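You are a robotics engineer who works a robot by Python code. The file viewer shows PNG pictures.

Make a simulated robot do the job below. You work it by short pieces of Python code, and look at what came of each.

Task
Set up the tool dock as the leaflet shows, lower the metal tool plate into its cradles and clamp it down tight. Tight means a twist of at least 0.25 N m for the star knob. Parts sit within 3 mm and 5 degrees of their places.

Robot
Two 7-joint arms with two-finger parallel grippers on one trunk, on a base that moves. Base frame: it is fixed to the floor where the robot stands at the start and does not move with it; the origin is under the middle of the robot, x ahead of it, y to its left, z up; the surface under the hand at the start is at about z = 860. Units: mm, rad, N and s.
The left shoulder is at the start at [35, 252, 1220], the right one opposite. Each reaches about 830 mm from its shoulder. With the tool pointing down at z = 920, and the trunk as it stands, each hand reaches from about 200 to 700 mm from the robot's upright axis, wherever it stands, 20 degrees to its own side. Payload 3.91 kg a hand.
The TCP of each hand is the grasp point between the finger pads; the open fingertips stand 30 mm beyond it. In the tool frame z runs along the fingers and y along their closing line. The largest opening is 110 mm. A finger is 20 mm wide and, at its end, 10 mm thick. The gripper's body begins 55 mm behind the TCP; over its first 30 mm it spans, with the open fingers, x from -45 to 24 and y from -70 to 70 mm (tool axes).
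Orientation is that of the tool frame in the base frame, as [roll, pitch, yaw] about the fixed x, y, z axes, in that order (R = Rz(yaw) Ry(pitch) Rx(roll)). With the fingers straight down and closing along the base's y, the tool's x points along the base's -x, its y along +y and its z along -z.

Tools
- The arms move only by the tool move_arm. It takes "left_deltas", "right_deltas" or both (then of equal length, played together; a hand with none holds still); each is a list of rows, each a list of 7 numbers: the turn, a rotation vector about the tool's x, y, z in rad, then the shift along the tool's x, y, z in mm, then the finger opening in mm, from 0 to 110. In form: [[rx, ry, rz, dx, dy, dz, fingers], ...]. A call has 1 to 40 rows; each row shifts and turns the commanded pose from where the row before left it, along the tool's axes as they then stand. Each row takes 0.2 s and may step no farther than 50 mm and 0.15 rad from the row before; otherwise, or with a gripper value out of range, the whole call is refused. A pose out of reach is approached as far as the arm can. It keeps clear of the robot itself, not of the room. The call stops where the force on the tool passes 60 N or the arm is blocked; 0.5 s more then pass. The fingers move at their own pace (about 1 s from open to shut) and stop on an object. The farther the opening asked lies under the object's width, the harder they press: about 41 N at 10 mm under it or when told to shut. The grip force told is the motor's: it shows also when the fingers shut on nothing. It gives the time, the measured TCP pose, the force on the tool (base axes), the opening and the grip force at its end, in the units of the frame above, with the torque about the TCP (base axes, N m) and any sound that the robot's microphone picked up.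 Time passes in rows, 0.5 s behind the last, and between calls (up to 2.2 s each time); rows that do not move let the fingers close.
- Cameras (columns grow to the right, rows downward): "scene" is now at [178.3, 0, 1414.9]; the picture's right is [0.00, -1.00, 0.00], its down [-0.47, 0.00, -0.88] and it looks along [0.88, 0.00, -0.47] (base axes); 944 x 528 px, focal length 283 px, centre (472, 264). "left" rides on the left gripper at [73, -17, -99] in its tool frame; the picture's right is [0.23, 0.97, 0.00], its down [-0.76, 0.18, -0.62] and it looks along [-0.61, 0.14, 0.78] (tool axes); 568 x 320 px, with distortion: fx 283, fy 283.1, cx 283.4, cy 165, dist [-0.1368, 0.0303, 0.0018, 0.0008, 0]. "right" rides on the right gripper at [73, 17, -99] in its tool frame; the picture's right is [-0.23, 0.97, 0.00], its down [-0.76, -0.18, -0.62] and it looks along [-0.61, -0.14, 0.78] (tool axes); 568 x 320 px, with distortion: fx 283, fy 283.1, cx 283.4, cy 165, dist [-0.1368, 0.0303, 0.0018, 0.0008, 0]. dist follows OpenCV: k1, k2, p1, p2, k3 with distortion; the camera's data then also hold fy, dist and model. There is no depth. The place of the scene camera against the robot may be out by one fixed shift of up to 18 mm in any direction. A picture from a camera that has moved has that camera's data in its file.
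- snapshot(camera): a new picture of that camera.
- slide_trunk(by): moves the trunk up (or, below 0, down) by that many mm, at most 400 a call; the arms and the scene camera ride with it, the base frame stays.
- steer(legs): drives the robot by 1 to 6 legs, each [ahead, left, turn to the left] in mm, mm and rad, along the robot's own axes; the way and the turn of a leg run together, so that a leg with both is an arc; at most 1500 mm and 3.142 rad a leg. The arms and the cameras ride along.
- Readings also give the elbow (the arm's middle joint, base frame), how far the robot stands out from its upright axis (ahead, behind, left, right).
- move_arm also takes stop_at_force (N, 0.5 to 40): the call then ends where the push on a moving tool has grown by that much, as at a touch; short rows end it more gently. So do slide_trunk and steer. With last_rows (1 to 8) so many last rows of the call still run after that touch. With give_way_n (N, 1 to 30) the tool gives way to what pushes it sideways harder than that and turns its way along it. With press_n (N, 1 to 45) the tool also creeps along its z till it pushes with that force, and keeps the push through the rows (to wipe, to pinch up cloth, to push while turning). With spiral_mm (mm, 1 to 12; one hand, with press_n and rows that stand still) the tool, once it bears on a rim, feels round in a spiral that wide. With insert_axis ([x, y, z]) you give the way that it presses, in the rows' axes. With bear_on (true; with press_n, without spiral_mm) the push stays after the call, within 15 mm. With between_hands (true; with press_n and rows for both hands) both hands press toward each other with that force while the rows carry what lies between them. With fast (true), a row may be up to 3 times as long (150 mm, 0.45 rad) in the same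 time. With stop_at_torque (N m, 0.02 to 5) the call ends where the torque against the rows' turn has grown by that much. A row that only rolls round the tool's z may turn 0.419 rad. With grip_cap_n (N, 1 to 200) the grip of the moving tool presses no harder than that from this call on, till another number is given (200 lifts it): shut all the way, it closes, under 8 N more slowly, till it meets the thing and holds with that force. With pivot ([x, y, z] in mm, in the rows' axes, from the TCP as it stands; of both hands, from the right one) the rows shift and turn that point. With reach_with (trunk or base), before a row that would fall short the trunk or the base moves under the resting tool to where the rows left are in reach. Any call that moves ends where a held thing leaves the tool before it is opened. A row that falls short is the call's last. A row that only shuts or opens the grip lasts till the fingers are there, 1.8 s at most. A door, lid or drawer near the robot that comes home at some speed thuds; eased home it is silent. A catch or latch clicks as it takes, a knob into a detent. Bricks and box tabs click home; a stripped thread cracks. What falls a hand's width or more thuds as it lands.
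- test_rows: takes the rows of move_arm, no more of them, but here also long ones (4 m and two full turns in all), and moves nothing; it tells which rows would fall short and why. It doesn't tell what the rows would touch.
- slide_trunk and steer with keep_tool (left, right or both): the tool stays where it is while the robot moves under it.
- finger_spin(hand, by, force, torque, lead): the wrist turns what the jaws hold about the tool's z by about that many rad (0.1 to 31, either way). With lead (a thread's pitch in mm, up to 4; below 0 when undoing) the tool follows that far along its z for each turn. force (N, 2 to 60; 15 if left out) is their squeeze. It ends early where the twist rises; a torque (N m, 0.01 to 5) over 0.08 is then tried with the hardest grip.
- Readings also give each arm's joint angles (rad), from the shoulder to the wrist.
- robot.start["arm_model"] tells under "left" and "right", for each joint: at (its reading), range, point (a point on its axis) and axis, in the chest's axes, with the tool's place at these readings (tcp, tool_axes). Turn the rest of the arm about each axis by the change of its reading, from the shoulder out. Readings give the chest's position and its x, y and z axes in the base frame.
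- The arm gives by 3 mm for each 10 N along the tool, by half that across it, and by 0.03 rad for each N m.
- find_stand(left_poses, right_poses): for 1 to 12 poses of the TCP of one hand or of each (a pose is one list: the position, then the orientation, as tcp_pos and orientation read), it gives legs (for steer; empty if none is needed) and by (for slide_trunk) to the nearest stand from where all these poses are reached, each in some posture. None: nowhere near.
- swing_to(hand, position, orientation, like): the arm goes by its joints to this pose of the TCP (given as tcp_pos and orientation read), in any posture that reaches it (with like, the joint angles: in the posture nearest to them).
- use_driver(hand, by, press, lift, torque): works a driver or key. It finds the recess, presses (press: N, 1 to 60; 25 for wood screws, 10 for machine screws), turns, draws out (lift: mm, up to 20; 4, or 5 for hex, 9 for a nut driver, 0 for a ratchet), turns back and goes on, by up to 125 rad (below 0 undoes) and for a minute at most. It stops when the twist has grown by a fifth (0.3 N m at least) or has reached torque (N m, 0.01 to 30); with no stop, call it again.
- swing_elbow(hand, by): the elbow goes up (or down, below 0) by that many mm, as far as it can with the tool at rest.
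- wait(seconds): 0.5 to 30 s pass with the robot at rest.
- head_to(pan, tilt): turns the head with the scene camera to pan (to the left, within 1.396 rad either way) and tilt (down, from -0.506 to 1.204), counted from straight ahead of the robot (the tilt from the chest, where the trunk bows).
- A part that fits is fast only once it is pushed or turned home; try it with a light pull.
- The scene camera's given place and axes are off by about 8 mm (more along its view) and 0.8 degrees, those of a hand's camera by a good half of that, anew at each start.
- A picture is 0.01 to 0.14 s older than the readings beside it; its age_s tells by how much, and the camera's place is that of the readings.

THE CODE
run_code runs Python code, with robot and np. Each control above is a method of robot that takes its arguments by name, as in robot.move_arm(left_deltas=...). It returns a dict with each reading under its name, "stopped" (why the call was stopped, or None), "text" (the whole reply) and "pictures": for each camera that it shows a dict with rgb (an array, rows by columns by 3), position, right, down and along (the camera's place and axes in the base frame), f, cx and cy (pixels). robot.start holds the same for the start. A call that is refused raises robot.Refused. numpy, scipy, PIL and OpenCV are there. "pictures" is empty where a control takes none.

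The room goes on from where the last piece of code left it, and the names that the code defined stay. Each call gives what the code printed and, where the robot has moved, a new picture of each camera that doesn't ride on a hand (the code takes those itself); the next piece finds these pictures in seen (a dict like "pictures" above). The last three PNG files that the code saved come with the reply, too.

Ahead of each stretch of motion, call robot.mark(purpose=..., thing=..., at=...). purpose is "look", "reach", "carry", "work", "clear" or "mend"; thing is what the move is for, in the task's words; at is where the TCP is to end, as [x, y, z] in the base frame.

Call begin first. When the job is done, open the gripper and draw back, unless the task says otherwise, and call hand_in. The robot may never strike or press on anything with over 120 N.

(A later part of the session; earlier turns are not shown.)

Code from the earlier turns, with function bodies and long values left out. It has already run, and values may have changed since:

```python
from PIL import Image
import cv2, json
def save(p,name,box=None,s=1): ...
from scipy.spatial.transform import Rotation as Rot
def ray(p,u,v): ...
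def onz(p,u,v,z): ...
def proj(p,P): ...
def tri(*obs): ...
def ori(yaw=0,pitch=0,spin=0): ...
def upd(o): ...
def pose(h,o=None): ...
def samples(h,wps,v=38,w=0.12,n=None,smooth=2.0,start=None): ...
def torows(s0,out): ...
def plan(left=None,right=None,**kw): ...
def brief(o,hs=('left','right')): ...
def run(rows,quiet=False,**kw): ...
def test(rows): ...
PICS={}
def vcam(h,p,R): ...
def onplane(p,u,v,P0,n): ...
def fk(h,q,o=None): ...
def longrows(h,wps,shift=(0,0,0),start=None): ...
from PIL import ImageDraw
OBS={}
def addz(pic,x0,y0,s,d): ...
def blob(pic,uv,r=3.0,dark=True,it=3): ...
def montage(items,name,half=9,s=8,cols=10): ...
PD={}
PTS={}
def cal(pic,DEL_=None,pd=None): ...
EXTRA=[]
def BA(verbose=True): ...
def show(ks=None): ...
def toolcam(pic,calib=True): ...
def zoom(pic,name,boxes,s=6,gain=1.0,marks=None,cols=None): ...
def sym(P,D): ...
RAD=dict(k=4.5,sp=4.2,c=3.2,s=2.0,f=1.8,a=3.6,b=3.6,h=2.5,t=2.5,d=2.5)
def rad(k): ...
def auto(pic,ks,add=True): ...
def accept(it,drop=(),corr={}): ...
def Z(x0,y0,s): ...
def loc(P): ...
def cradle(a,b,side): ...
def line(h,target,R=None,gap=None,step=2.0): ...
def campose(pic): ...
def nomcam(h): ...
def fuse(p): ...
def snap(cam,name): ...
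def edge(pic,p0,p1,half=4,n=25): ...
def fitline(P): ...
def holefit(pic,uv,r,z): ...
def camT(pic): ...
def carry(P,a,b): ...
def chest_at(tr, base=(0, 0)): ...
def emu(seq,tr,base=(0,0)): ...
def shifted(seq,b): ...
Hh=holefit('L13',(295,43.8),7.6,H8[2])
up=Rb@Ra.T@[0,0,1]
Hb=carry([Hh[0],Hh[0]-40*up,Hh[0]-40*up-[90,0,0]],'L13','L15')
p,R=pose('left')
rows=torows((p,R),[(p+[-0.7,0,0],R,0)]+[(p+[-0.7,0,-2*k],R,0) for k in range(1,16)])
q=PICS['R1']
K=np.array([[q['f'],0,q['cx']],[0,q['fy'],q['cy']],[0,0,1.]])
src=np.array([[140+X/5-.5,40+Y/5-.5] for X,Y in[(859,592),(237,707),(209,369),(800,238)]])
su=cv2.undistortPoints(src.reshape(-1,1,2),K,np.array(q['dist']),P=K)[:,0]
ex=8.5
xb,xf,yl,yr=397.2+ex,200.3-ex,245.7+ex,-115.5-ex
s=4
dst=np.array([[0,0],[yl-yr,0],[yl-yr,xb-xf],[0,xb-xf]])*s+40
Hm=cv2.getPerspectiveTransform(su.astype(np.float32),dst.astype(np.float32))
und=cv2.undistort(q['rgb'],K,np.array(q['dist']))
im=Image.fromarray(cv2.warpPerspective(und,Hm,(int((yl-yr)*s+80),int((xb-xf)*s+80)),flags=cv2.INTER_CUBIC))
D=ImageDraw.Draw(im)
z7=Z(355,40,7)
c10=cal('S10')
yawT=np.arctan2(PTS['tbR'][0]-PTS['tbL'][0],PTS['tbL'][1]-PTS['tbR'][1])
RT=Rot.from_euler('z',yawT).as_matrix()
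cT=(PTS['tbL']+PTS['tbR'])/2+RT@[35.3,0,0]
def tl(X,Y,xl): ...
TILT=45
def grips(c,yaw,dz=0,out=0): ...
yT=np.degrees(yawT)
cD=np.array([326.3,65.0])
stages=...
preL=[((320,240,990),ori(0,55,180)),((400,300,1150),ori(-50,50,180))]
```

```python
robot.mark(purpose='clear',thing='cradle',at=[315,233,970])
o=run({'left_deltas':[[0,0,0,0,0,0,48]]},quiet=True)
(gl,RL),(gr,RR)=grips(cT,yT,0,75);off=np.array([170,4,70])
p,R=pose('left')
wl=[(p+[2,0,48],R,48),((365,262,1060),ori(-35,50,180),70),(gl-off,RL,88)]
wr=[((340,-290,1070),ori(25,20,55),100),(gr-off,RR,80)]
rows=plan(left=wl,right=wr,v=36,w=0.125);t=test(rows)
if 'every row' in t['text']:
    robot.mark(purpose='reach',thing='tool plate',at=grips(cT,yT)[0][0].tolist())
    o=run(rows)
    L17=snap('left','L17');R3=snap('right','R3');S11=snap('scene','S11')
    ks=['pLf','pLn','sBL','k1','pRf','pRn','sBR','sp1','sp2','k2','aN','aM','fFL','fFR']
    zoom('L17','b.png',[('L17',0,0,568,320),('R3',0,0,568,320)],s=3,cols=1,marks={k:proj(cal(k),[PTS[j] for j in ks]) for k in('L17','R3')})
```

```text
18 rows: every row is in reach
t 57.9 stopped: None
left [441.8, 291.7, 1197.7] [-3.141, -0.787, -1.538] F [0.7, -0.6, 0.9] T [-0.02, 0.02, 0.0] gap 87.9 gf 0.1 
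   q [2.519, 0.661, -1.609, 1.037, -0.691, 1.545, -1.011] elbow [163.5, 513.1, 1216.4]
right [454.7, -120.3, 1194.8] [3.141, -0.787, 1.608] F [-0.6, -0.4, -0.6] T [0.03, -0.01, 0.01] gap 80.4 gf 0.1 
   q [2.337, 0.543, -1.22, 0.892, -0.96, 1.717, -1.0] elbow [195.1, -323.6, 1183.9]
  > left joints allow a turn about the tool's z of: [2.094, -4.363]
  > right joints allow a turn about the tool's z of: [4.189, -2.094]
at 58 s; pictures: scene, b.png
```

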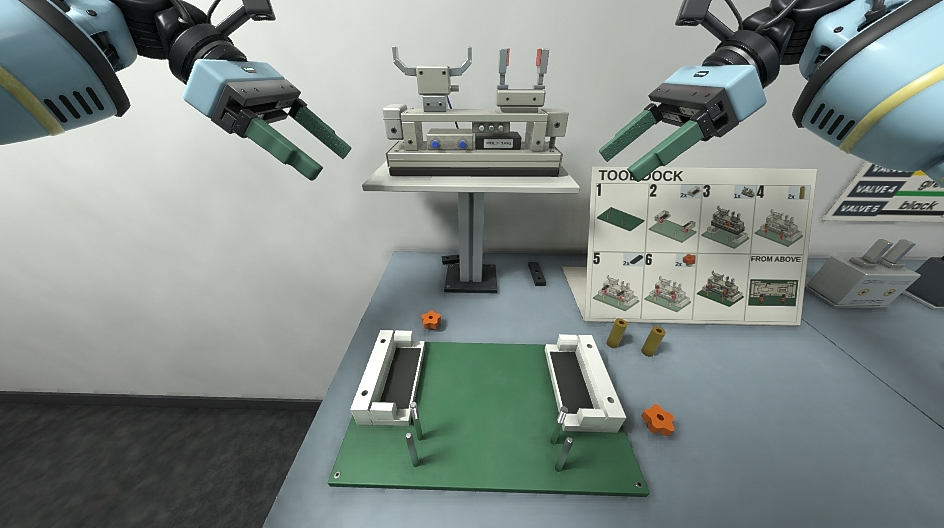

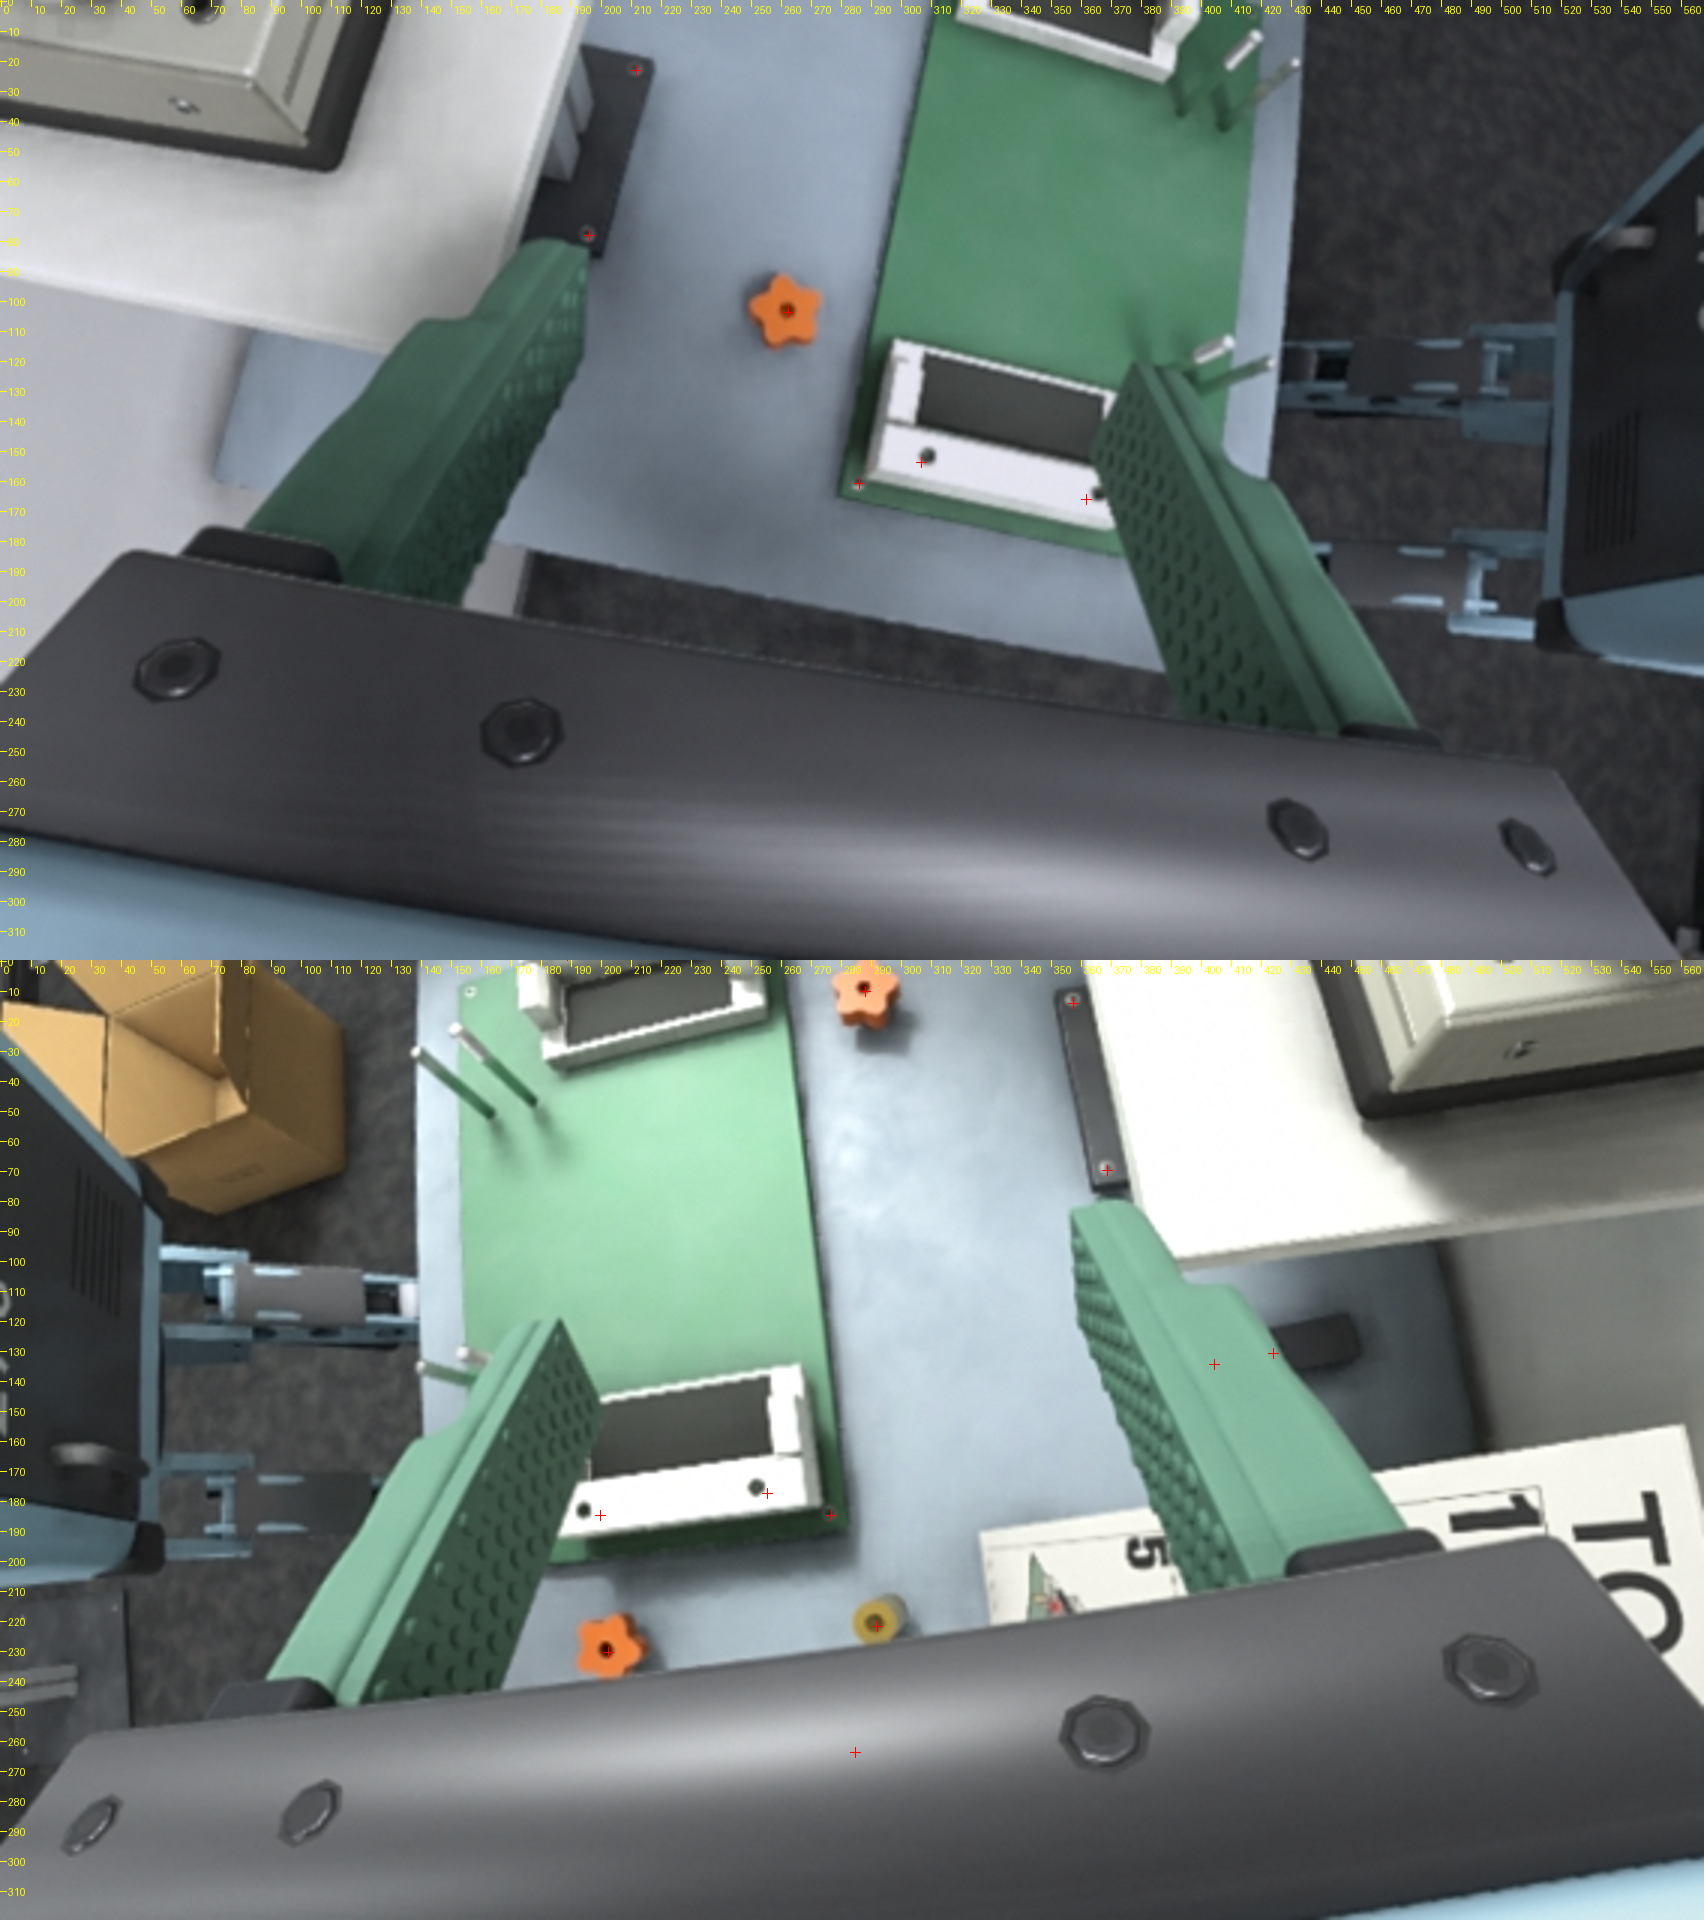

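```python
for k,j in dict(nLf='pLf',nLn='pLn',nRf='pRf',nRn='pRn').items(): PTS[k]=np.array([*PTS[j][:2],912.5])
RAD['n']=4.2
it=auto('L17',['sBL','k1','fFL','fFR','nLf'])+auto('R3',['sBR','sFL','k1','k2','sp1','fFL','fFR','nRf','nRn'])+auto('S11',['sFL','sFR','k1','k2','sp1','sp2','nLf','nLn','nRf','nRn','hL','hR','cL','cR'])+auto('L11',['nRf'])+auto('S8',['nRf','nRn'])
it2=auto('L17',['stL','poL','stR','poR'],add=False)+auto('R3',['stL','poL','stR','poR'],add=False)
montage(it+it2,'a.png')
c=cal('R3')
for n,(X,Y) in dict(boxfloorFR=(345,1170),boxfloorR=(215,1213),boxfloorF=(345,1040),base1=(130,1592),base2=(128,1720),foot=(425,1270)).items(): print(n,onz(c,X/3-.5,(Y-960)/3-.5,0).round(),onz(c,X/3-.5,(Y-960)/3-.5,200).round())
```

```text
boxfloorFR [-644.  716.    0.] [-472.  585.  200.]
boxfloorR [-978.  706.    0.] [-755.  576.  200.]
boxfloorF [-652. 1010.    0.] [-479.  834.  200.]
base1 [-1217.   -48.     0.] [-957.  -62.  200.]
base2 [-1240.  -303.     0.] [-977. -277.  200.]
foot [-464.  469.    0.] [-319.  376.  200.]
at 58 s; pictures: a.png
```

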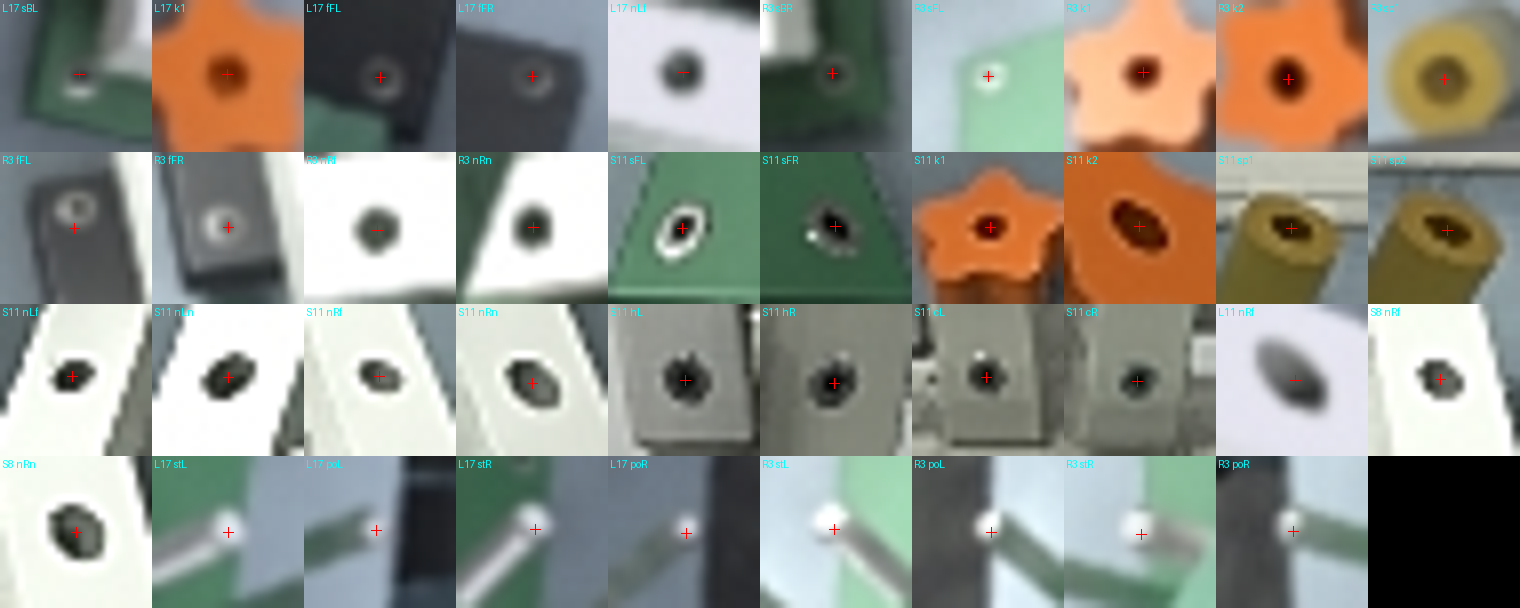

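```python
accept(it+it2,drop=[('R3','fFL'),('R3','sFL')],corr={('L11','nRf'):(-4,-4),('L17','stL'):(-1,-2),('L17','poL'):(0,-2),('L17','stR'):(-1,-5),('L17','poR'):(0,-3),('R3','stL'):(-3,-6),('R3','poL'):(-3,-6),('R3','stR'):(-3,-6),('R3','poR'):(-2,-5)})
EXTRA.append(lambda P,D:[(P['nRf'][2]-P[k][2])/0.3 for k in('nRn','nLf') if k in P])
BA();show(['nLf','nRf','nRn','stL','poL','stR','poR','k1','k2','sp1','sp2','hL','hR'])
print(onz(cal('S11'),*OBS[('S11','nLn')],PTS['nLf'][2]))
o=upd(robot.slide_trunk(by=70));brief(o);print(o['chest position'],o['chest axes'])
```

```text
cost 84.7 nobs 303
scene [ 0.27  0.38 -7.19] [0.38 0.8  0.22] sd [4.2  3.54 4.48] [0.07 0.08 0.06]
left [0.58 1.59 8.2 ] [-0.03 -0.6   0.22] sd [0.33 0.41 0.67] [0.07 0.05 0.06]
right [ 5.49  0.59 11.14] [-0.36 -0.1  -0.35] sd [0.56 0.69 0.82] [0.1  0.09 0.08]
shift [-2.3  -0.23  1.55]
bad [('L1', 'fFL', [-0.5, 1.5]), ('R0', 'aM', [0.6, -0.8])]
nLf [371.4 232.2 912.9] [0.5 0.5 0.7]
nRf [ 370.7 -101.1  912.9] [0.4 0.4 0.7]
nRn [ 280.6 -100.9  912.9] [0.5 0.5 0.7]
stL [244.3 152.8 954.3] [0.5 0.4 0.8]
poL [214.  153.2 946.3] [0.4 0.5 0.9]
stR [244.  -22.5 954.3] [0.5 0.5 0.8]
poR [214.4 -22.6 946.3] [0.5 0.5 0.9]
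k1 [452.6 168.2 887. ] [0.4 0.3 0.7]
k2 [ 272.9 -172.6  887. ] [0.5 0.4 0.7]
sp1 [ 419.9 -170.6  916.9] [0.5 0.4 0.8]
sp2 [ 403.  -226.3  916.9] [0.6 0.6 0.8]
hL [ 584.6  225.7 1191.9] [1.1 0.6 0.8]
hR [ 594.4  -49.  1201.2] [1.6 0.5 0.8]
[281.6  231.76 912.91]
t 59.3 stopped: None
left [442.5, 292.5, 1263.3] [-3.137, -0.788, -1.538] F [1.1, 0.1, 0.5] T [-0.02, -0.04, -0.01] gap 87.9 gf 0.1 
   q [2.164, 0.571, -1.126, 0.925, -1.049, 1.712, -0.946] elbow [174.5, 489.2, 1246.0]
right [457.8, -121.3, 1262.4] [3.139, -0.787, 1.608] F [-0.9, -0.6, 0.4] T [0.0, -0.01, -0.01] gap 80.4 gf 0.1 
   q [2.149, 0.445, -1.014, 0.749, -1.157, 1.81, -1.04] elbow [192.7, -294.2, 1247.4]
[-129.2, 76.9, 1182.5] [[0.9222, 0.0013, -0.3867], [-0.0014, 1.0, 0.0], [0.3867, 0.0005, 0.9222]]
at 59 s; pictures: scene
```

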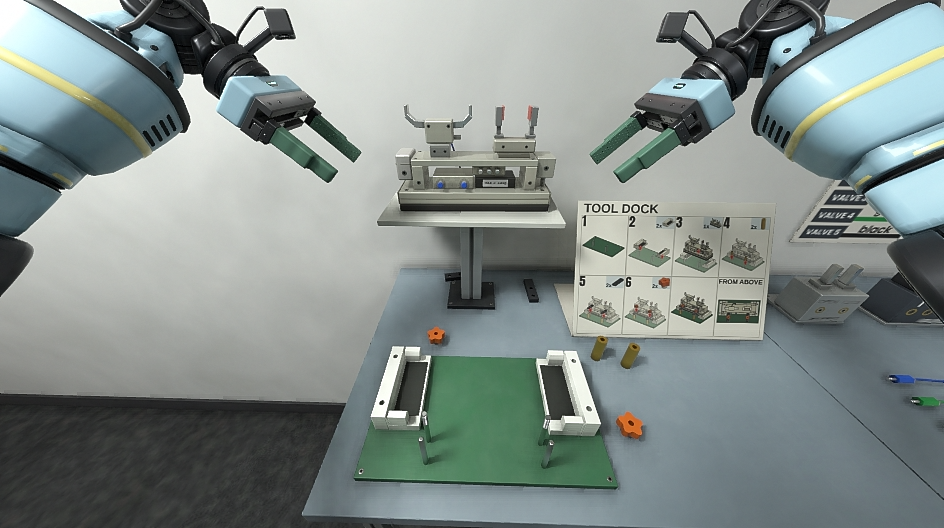

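```python
o=upd(robot.steer(legs=[[168,4,0]]));brief(o);print(o['robot x, y, heading'])
L18=snap('left','L18');R4=snap('right','R4');S12=snap('scene','S12')
def TP(c,yaw,pts,dz=0): return np.array(pts,float)@Rot.from_euler('z',yaw,degrees=True).as_matrix().T+[c[0],c[1],dz]
model=[(29,149.5,1224),(-29,149.5,1224),(29,120,1224),(-29,120,1224),(25,-156.3,1218.5),(-25,-156.3,1218.5),(50,150,1120),(-50,150,1120),(50,-150,1120),(-50,-150,1120),(35,135,1160),(-35,135,1160),(35,-135,1160),(-35,-135,1160)]
zoom('L18','b.png',[('L18',0,0,568,320),('R4',0,0,568,320)],s=3,cols=1,marks={k:proj(cal(k),TP(cT,yT,model)) for k in('L18','R4')})
```

```text
t 65.2 stopped: stopped in leg 1: the robot was blocked (the scanner: something stands in the base's way); the commanded pose is now the measured one
left [587.4, 296.6, 1265.6] [-3.137, -0.788, -1.54] F [-0.7, -0.1, 0.3] T [-0.02, -0.03, -0.01] gap 87.9 gf 0.0 
   q [2.166, 0.571, -1.127, 0.927, -1.049, 1.71, -0.944] elbow [320.3, 492.3, 1248.1]
right [600.6, -116.2, 1264.4] [-3.141, -0.788, 1.603] F [0.4, 0.2, 0.1] T [-0.01, -0.02, -0.02] gap 80.4 gf 0.1 
   q [2.15, 0.443, -1.016, 0.749, -1.155, 1.812, -1.035] elbow [338.1, -290.2, 1246.9]
  > stops so far: 1
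  > stopped in leg 1: the robot was blocked (the scanner: something stands in the base's way); the commanded pose is now the measured one
[-14.6, 78.3, 0.0]
at 65 s; pictures: scene, b.png
```

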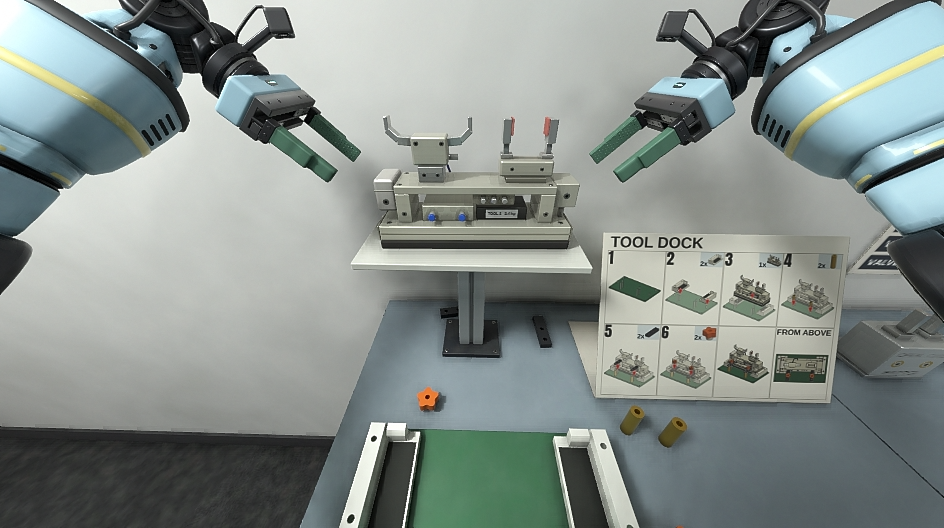

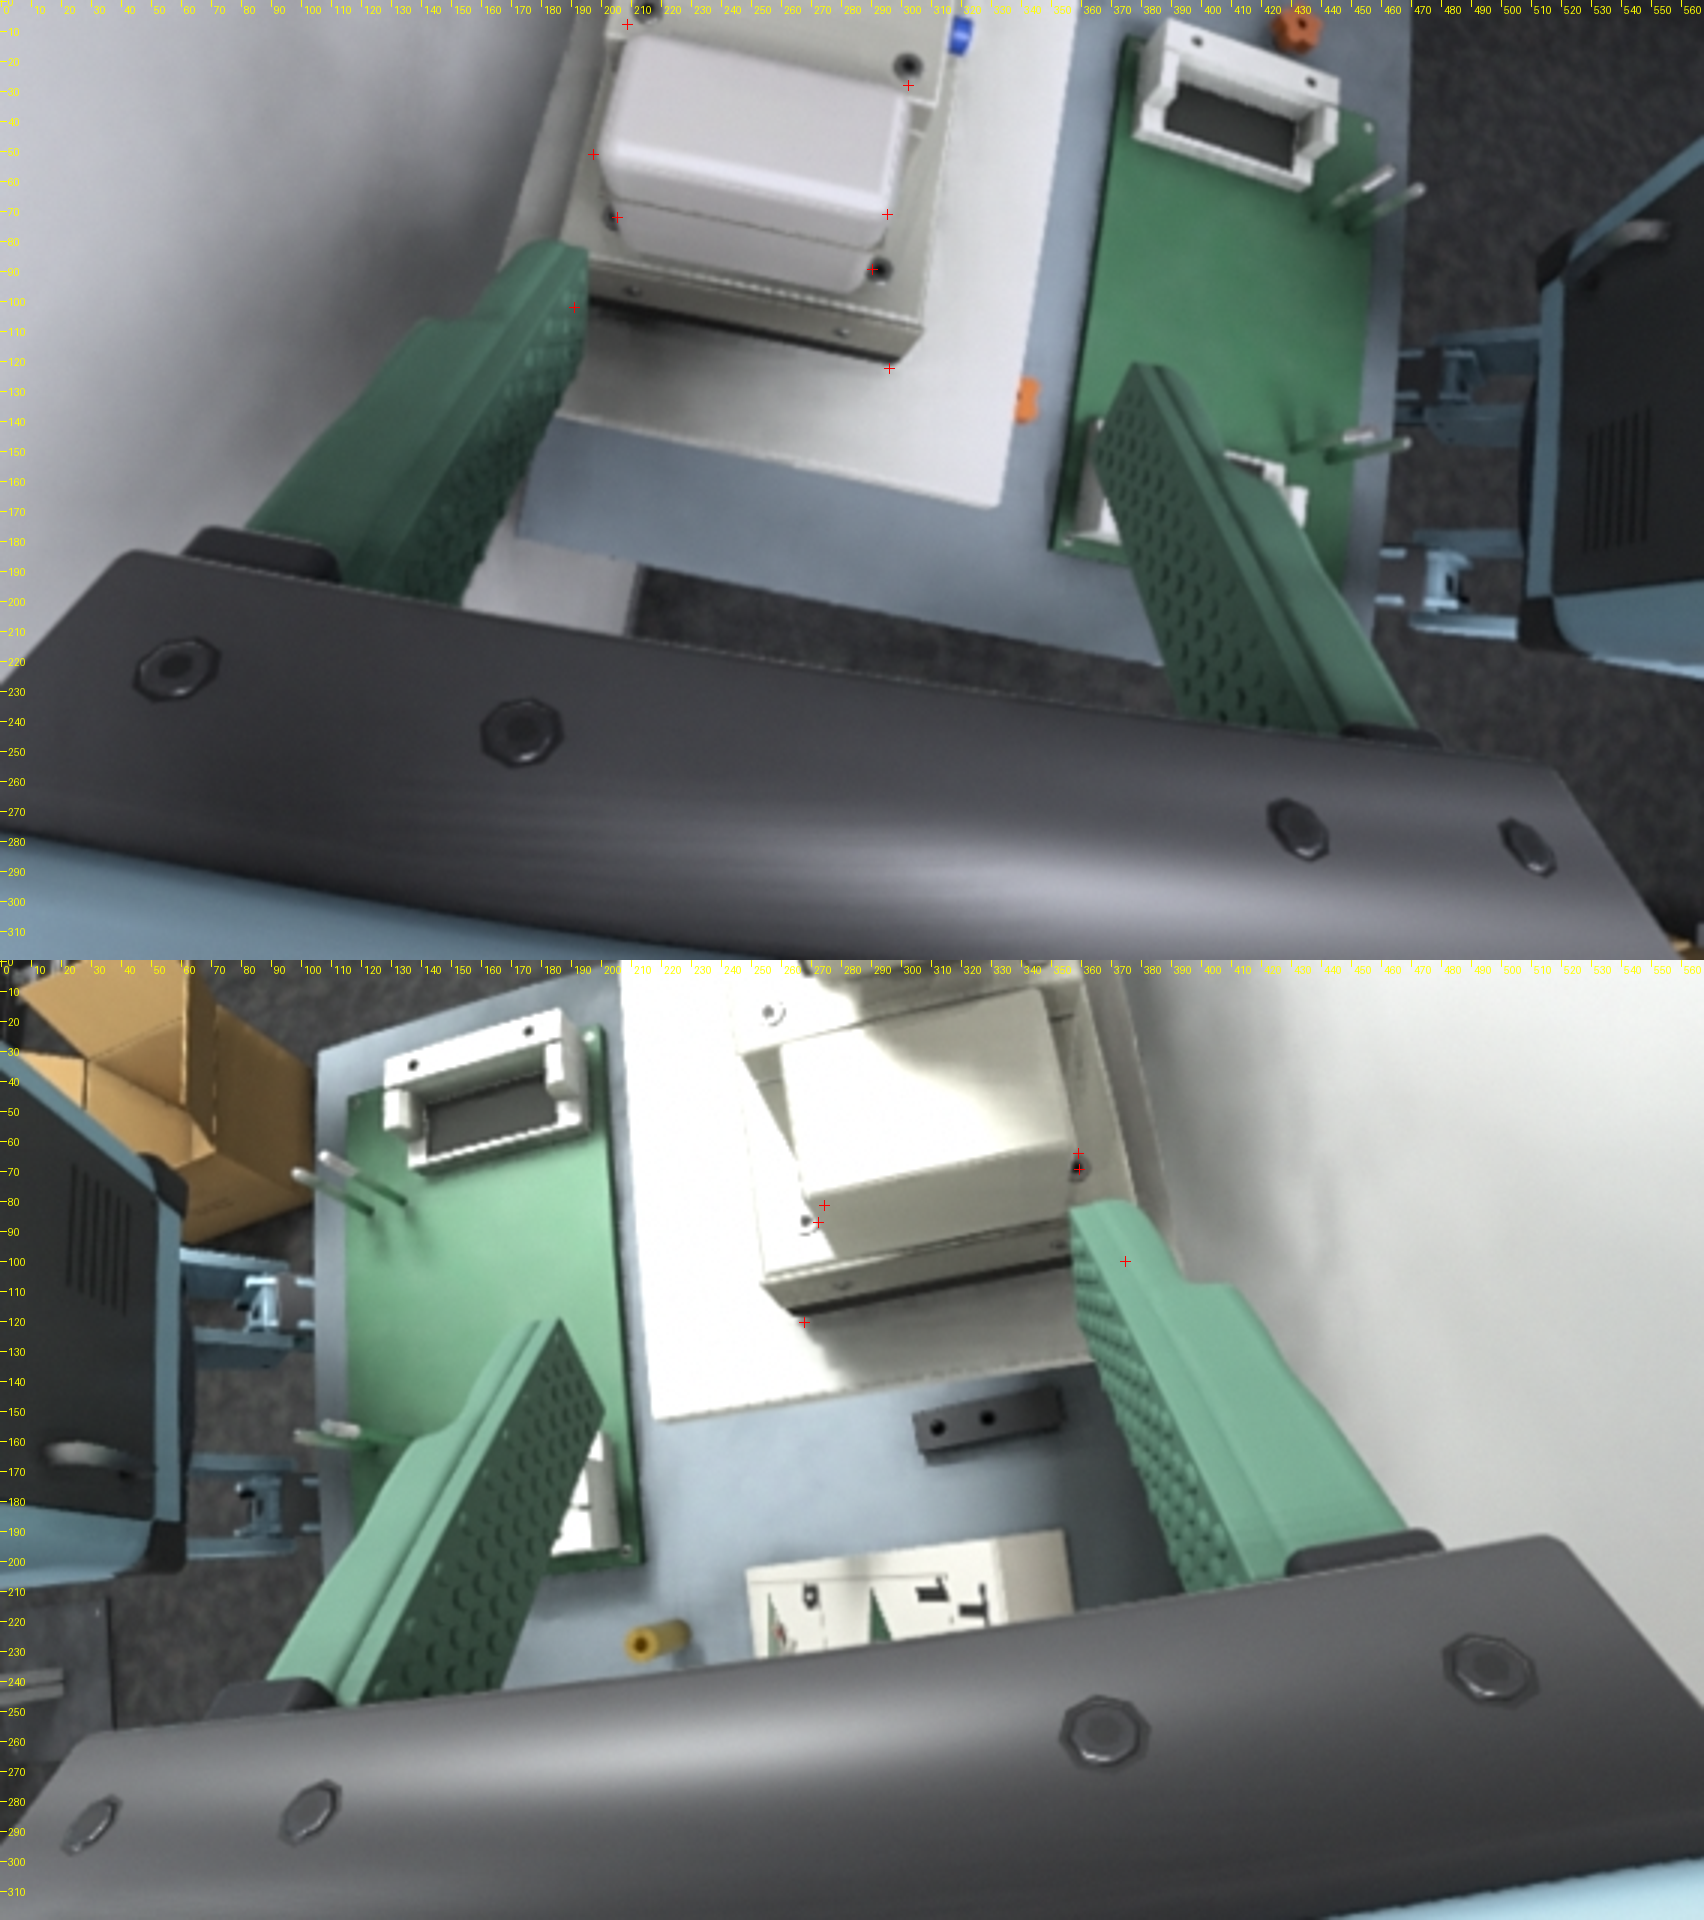

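```python
OBS[('L18','tbL')]=blob('L18',(292.8,89.4),2.6);OBS[('L18','dL')]=blob('L18',(302.5,21.5),3.2)
OBS[('R4','tbR')]=blob('R4',(268.3,86.7),2.8);OBS[('R4','dR')]=blob('R4',(255.7,17),3)
tbRb=blob('R4',(358.6,68.7),2.6);tbLb=blob('L18',(204,71.8),2.2)
it=[(a,b,OBS[(a,b)]) for a,b in[('L18','tbL'),('L18','dL'),('R4','tbR'),('R4','dR')]]+[('R4','b',tbRb),('L18','b',tbLb)]
it+=auto('L18',['nRf','nRn','k2'])+auto('R4',['nLf','nLn','aN','aM','sp1'])+auto('S12',['k1','sp1','sp2','nLf','nRf','hL','hR','cL','cR','aN','aM'])
montage(it,'a.png')
BA();show(['tbL','tbR','dL','dR','hL','hR','cL','cR','nLf','nLn','nRf','nRn'])
bL=onz(cal('L18'),*tbLb,PTS['tbL'][2]);bR=onz(cal('R4'),*tbRb,PTS['tbR'][2]);print(bL,bR)
c=cal('L18');print('Lblock',[onz(c,X/3-.5,Y/3-.5,1222).round(1) for X,Y in[(601,150),(886,210),(628,32),(908,95)]],'base',[onz(c,X/3-.5,Y/3-.5,1158).round(1) for X,Y in[(924,327),(562,255)]])
c=cal('R4');print('Rblock',[onz(c,X/3-.5,(Y-960)/3-.5,1218.5).round(1) for X,Y in[(803,1195),(1074,1140),(781,1048),(1042,988)]],'base',[onz(c,X/3-.5,(Y-960)/3-.5,1158).round(1) for X,Y in[(759,1282),(1137,1203)]])
```

```text
cost 90.6 nobs 326
scene [ 0.29  0.15 -7.16] [0.38 0.8  0.22] sd [4.19 3.52 4.41] [0.07 0.07 0.05]
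left [0.63 1.71 8.18] [-0.   -0.62  0.22] sd [0.31 0.36 0.64] [0.06 0.05 0.06]
right [ 5.7   0.97 11.41] [-0.3  -0.11 -0.35] sd [0.53 0.54 0.76] [0.08 0.08 0.07]
shift [-2.55 -0.11  1.53]
bad [('L1', 'fFL', [-0.5, 1.5])]
tbL [ 578.2  224.5 1160.8] [0.5 0.4 0.7]
tbR [ 585.5  -44.8 1160.9] [0.5 0.4 0.7]
dL [ 586.7  201.5 1218.7] [0.5 0.4 0.7]
dR [ 592.7  -21.5 1218.9] [0.5 0.5 0.7]
hL [ 584.5  225.9 1192. ] [1.  0.5 0.8]
hR [ 594.2  -48.9 1201.3] [1.4 0.5 0.7]
cL [ 579.4  198.8 1174.8] [0.9 0.4 0.7]
cR [ 585.7  -19.3 1174.8] [1.2 0.4 0.7]
nLf [371.4 232.3 913. ] [0.4 0.4 0.7]
nLn [281.4 231.8 913.2] [0.7 0.7 1.1]
nRf [ 370.6 -101.   913. ] [0.4 0.4 0.6]
nRn [ 280.5 -100.8  913. ] [0.5 0.5 0.7]
[ 651.49  227.19 1160.8 ] [ 657.86  -43.   1160.95]
Lblock [array([ 642.8,  238.8, 1222. ]), array([ 585.7,  237.3, 1222. ]), array([ 644.5,  211.9, 1222. ]), array([ 586. ,  210.7, 1222. ])] base [array([ 562.7,  236.5, 1158. ]), array([ 662.3,  239.5, 1158. ])]
Rblock [array([ 595.3,  -63.6, 1218.5]), array([ 648.6,  -62.1, 1218.5]), array([ 594.3,  -30.3, 1218.5]), array([ 648.3,  -28.2, 1218.5])] base [array([ 570. ,  -58.4, 1158. ]), array([ 671.9,  -53.9, 1158. ])]
at 65 s; pictures: a.png
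```

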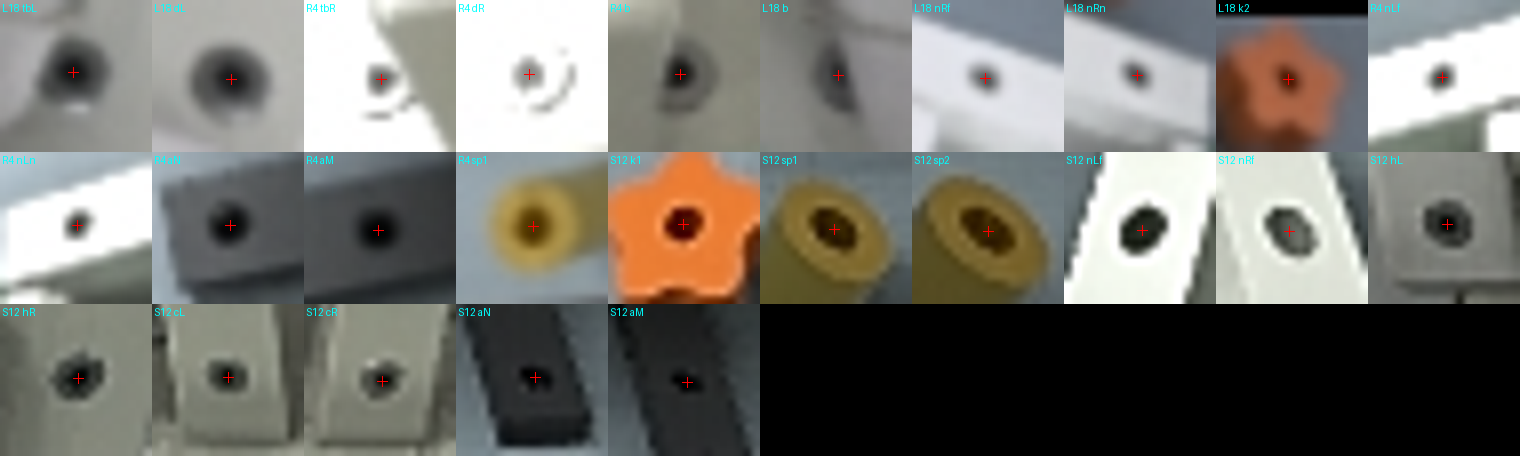

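```python
cT=np.array([618.0,90.9,0]);yT=1.57;cD=np.array([326.0,65.6])
stages=[grips(cT,yT,0,55),grips(cT,yT),grips(cT,yT,18),grips((440,75),0,15),grips((345,67),0,-100),grips(cD,0,-190),grips(cD,0,-233),grips(cD,0,-233,70)]
for i,h in enumerate(('left','right')): print(h,robot.test_rows(**{h+'_deltas':longrows(h,[s[i] for s in stages])})['text'])
a,b=grips(cT,yT,0,55),grips(cT,yT)
rows=plan(left=[(*a[0],88),(*b[0],84)],right=[(*a[1],82),(*b[1],79)],v=16);t=test(rows)
if 'every row' in t['text']:
    robot.mark(purpose='reach',thing='tool plate',at=b[0][0].tolist())
    o=run(rows,stop_at_force=10) if False else run(rows)
    L19=snap('left','L19');R5=snap('right','R5')
    zoom('L18','b.png',[('L19',0,0,568,260),('R5',0,0,568,260)],s=3,cols=1)
```

```text
left every row is in reach
right every row is in reach
8 rows: every row is in reach
t 67.3 stopped: None
left [613.7, 242.1, 1212.2] [-3.138, -0.789, -1.546] F [0.2, -0.1, -1.0] T [-0.02, -0.01, 0.0] gap 84.3 gf 0.1 
   q [2.082, 0.471, -1.15, 0.902, -1.093, 1.597, -0.974] elbow [339.6, 460.7, 1225.9]
right [622.9, -64.1, 1208.8] [-3.141, -0.788, 1.597] F [-0.1, -0.2, 0.5] T [-0.03, 0.01, 0.0] gap 79.1 gf 0.1 
   q [2.059, 0.372, -1.038, 0.771, -1.192, 1.681, -1.04] elbow [351.0, -265.0, 1220.8]
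  > left joints allow a turn about the tool's z of: [2.094, -4.189]
  > right joints allow a turn about the tool's z of: [4.189, -1.92]
  > stops so far: 1
at 67 s; pictures: scene, b.png
```

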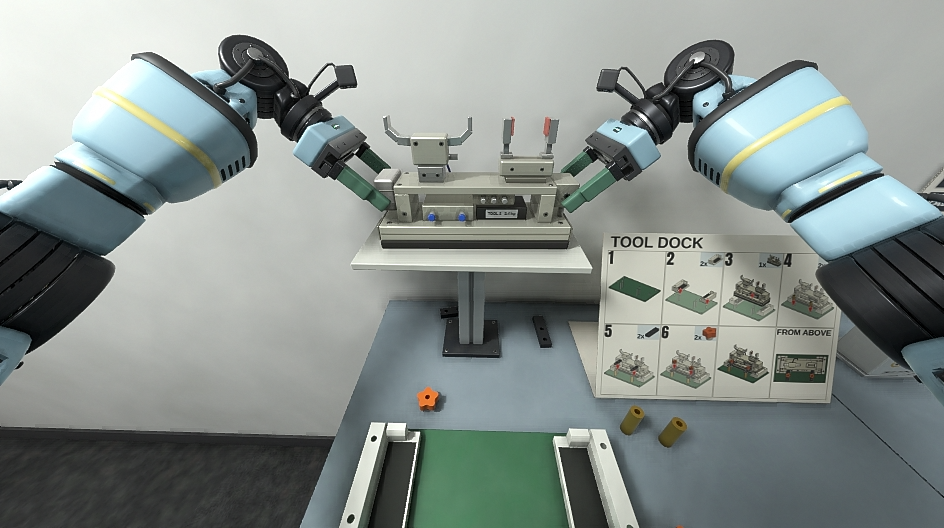

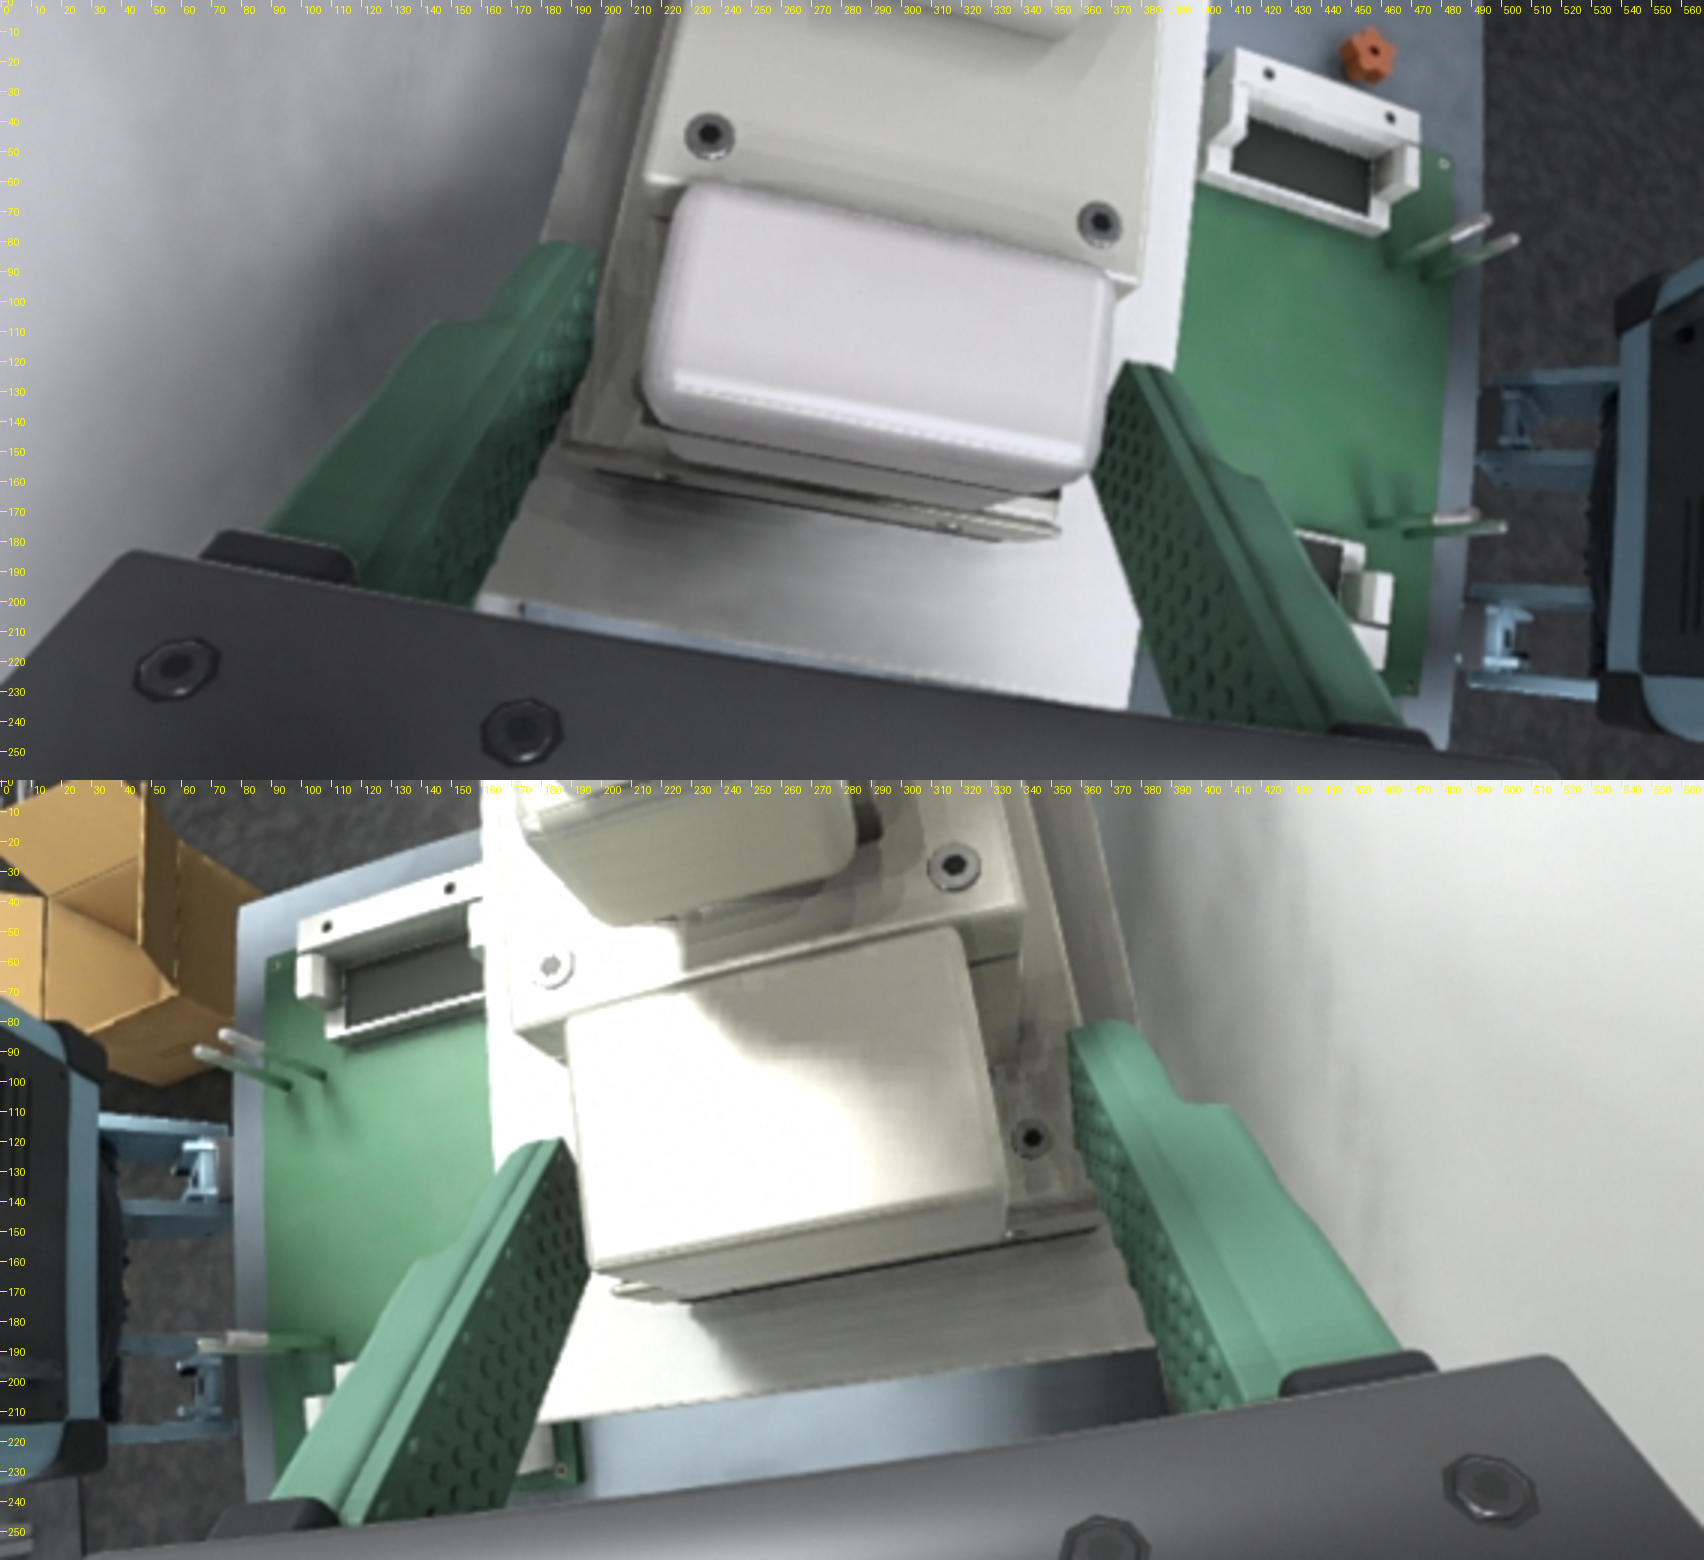

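```python
OBS[('L19','dL')]=blob('L19',(366.3,73.8),4.6);OBS[('L19','dLb')]=blob('L19',(236.2,44.3),4.6)
OBS[('R5','dR')]=blob('R5',(183,61.3),4.6);OBS[('R5','dRb')]=blob('R5',(317.8,27.7),4.6)
it=auto('L19',['nRf','nRn','k2'])+auto('R5',['nLf','nLn'])
BA(False);zd=PTS['dL'][2]
DS={}
for h,pic,a,b in(('left','L19','dL','dLb'),('right','R5','dR','dRb')):
    A=onz(cal(pic),*OBS[(pic,a)],zd);B=onz(cal(pic),*OBS[(pic,b)],zd);DS[a]=A;DS[b]=B
    pc,Rc=camT(pic);pt,Rt=camT('TL' if h=='left' else 'TR')
    print(h,A,B,np.linalg.norm(A-B),'mid in tool',Rt@Rc.T@((A+B)/2-pc)+pt)
cT2=np.mean(list(DS.values()),0);v=(DS['dL']+DS['dLb']-DS['dR']-DS['dRb']);yT2=np.degrees(np.arctan2(-v[0],v[1]));print(cT2,yT2)
o=run({'left_deltas':[[0,0,0,0,0,0,0]],'right_deltas':[[0,0,0,0,0,0,0]]})
L20=snap('left','L20');R6=snap('right','R6')
```

```text
left [ 586.59  201.44 1218.65] [ 642.74  203.03 1218.65] 56.17185284431509 mid in tool [32.28  0.26 23.23]
right [ 592.75  -21.5  1218.65] [ 649.28  -19.78 1218.65] 56.56157537215388 mid in tool [37.3  -0.63 24.83]
[ 617.84   90.8  1218.65] 1.6323267191502047
t 68.4 stopped: None
left [613.4, 242.2, 1212.2] [-3.14, -0.789, -1.546] F [1.2, 0.3, 0.5] T [-0.03, 0.3, -0.34] gap 60.2 gf 40.9 
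   q [2.082, 0.471, -1.15, 0.902, -1.093, 1.599, -0.974] elbow [339.6, 460.7, 1225.9]
right [622.6, -64.0, 1208.8] [-3.14, -0.785, 1.597] F [-2.5, 0.5, -0.6] T [-0.04, -0.41, -0.45] gap 54.1 gf 40.3 
   q [2.059, 0.372, -1.038, 0.773, -1.192, 1.681, -1.038] elbow [351.0, -265.0, 1220.8]
  > left joints allow a turn about the tool's z of: [2.094, -4.189]
  > right joints allow a turn about the tool's z of: [4.189, -1.92]
  > stops so far: 1
at 68 s; pictures: scene
```

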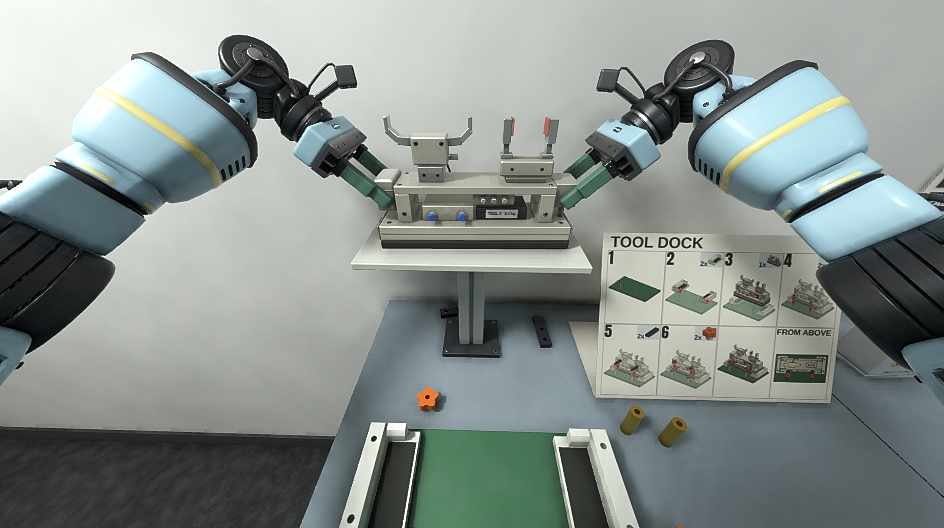

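```python
CMD={}
for i,(h,pic) in enumerate((('left','L19'),('right','R5'))):
    pm,Rm=pose(h,PICS[pic]['o']);Rn=grips(cT,yT)[i][1]
    CMD[h]=(pm,Rot.from_matrix([Rm,Rn]).mean().as_matrix())
OBJ=[np.array([cT2[0],cT2[1],1120.]),Rot.from_euler('z',yT2,degrees=True).as_matrix()]
def both(wps,v=20,step=None,extra=0,**kw):
    c0,Q0=OBJ
    if step is None: _,out=samples('left',wps,v=v,start=(c0,Q0),smooth=2.5)
    else:
        n=int(np.ceil(np.linalg.norm(wps[0][0]-c0)/step));out=[(c0+(wps[0][0]-c0)*k/n,Q0,0) for k in range(1,n+1)]
    rows={};new={}
    for h in('left','right'):
        p,R=CMD[h];tr=[(c+Q@Q0.T@(p-c0),Q@Q0.T@R,0) for c,Q,_ in out]
        rows[h+'_deltas']=torows((p,R),tr)+[[0]*7]*extra;new[h]=tr[-1][:2]
    o=run(rows,**kw)
    if not o['stopped']: CMD.update(new);OBJ[:]=[out[-1][0],out[-1][1]]
    return o
robot.mark(purpose='carry',thing='tool plate',at=grips(cD,0,-231)[0][0].tolist())
o=both([(OBJ[0]+[0,0,25],OBJ[1])],v=9)
L21=snap('left','L21');R7=snap('right','R7')
for a,b,ks,pa in(('L20','L21',('dL','dLb'),'L19'),('R6','R7',('dR','dRb'),'R5')):
    for k in ks: print(k,OBS[(pa,k)],blob(a,OBS[(pa,k)],4.6),blob(b,OBS[(pa,k)],4.6))
zoom('L18','b.png',[('L21',0,0,568,260),('R7',0,0,568,260)],s=2,cols=1)
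```

```text
t 70.9 stopped: None
left [613.0, 243.1, 1236.3] [3.138, -0.788, -1.542] F [-0.6, 1.0, -16.7] T [-0.1, 0.02, -0.06] gap 60.2 gf 40.9 
   q [2.129, 0.45, -1.141, 0.855, -1.087, 1.639, -0.962] elbow [338.4, 454.3, 1238.1]
right [621.8, -64.5, 1233.7] [-3.138, -0.782, 1.595] F [0.7, -1.7, -17.3] T [-0.07, -0.03, -0.03] gap 54.1 gf 41.2 
   q [2.115, 0.346, -1.037, 0.716, -1.19, 1.721, -1.031] elbow [352.3, -255.2, 1237.4]
  > left joints allow a turn about the tool's z of: [2.094, -4.189]
  > right joints allow a turn about the tool's z of: [4.189, -1.92]
  > stops so far: 1
dL [366.64  73.67] [366.08  73.24] [366.18  73.32]
dLb [236.17  44.2 ] [235.53  43.85] [235.6   43.85]
dR [183.12  61.52] [183.98  61.27] [183.98  61.28]
dRb [317.61  27.86] [318.57  27.85] [318.58  27.86]
at 71 s; pictures: scene, b.png
```

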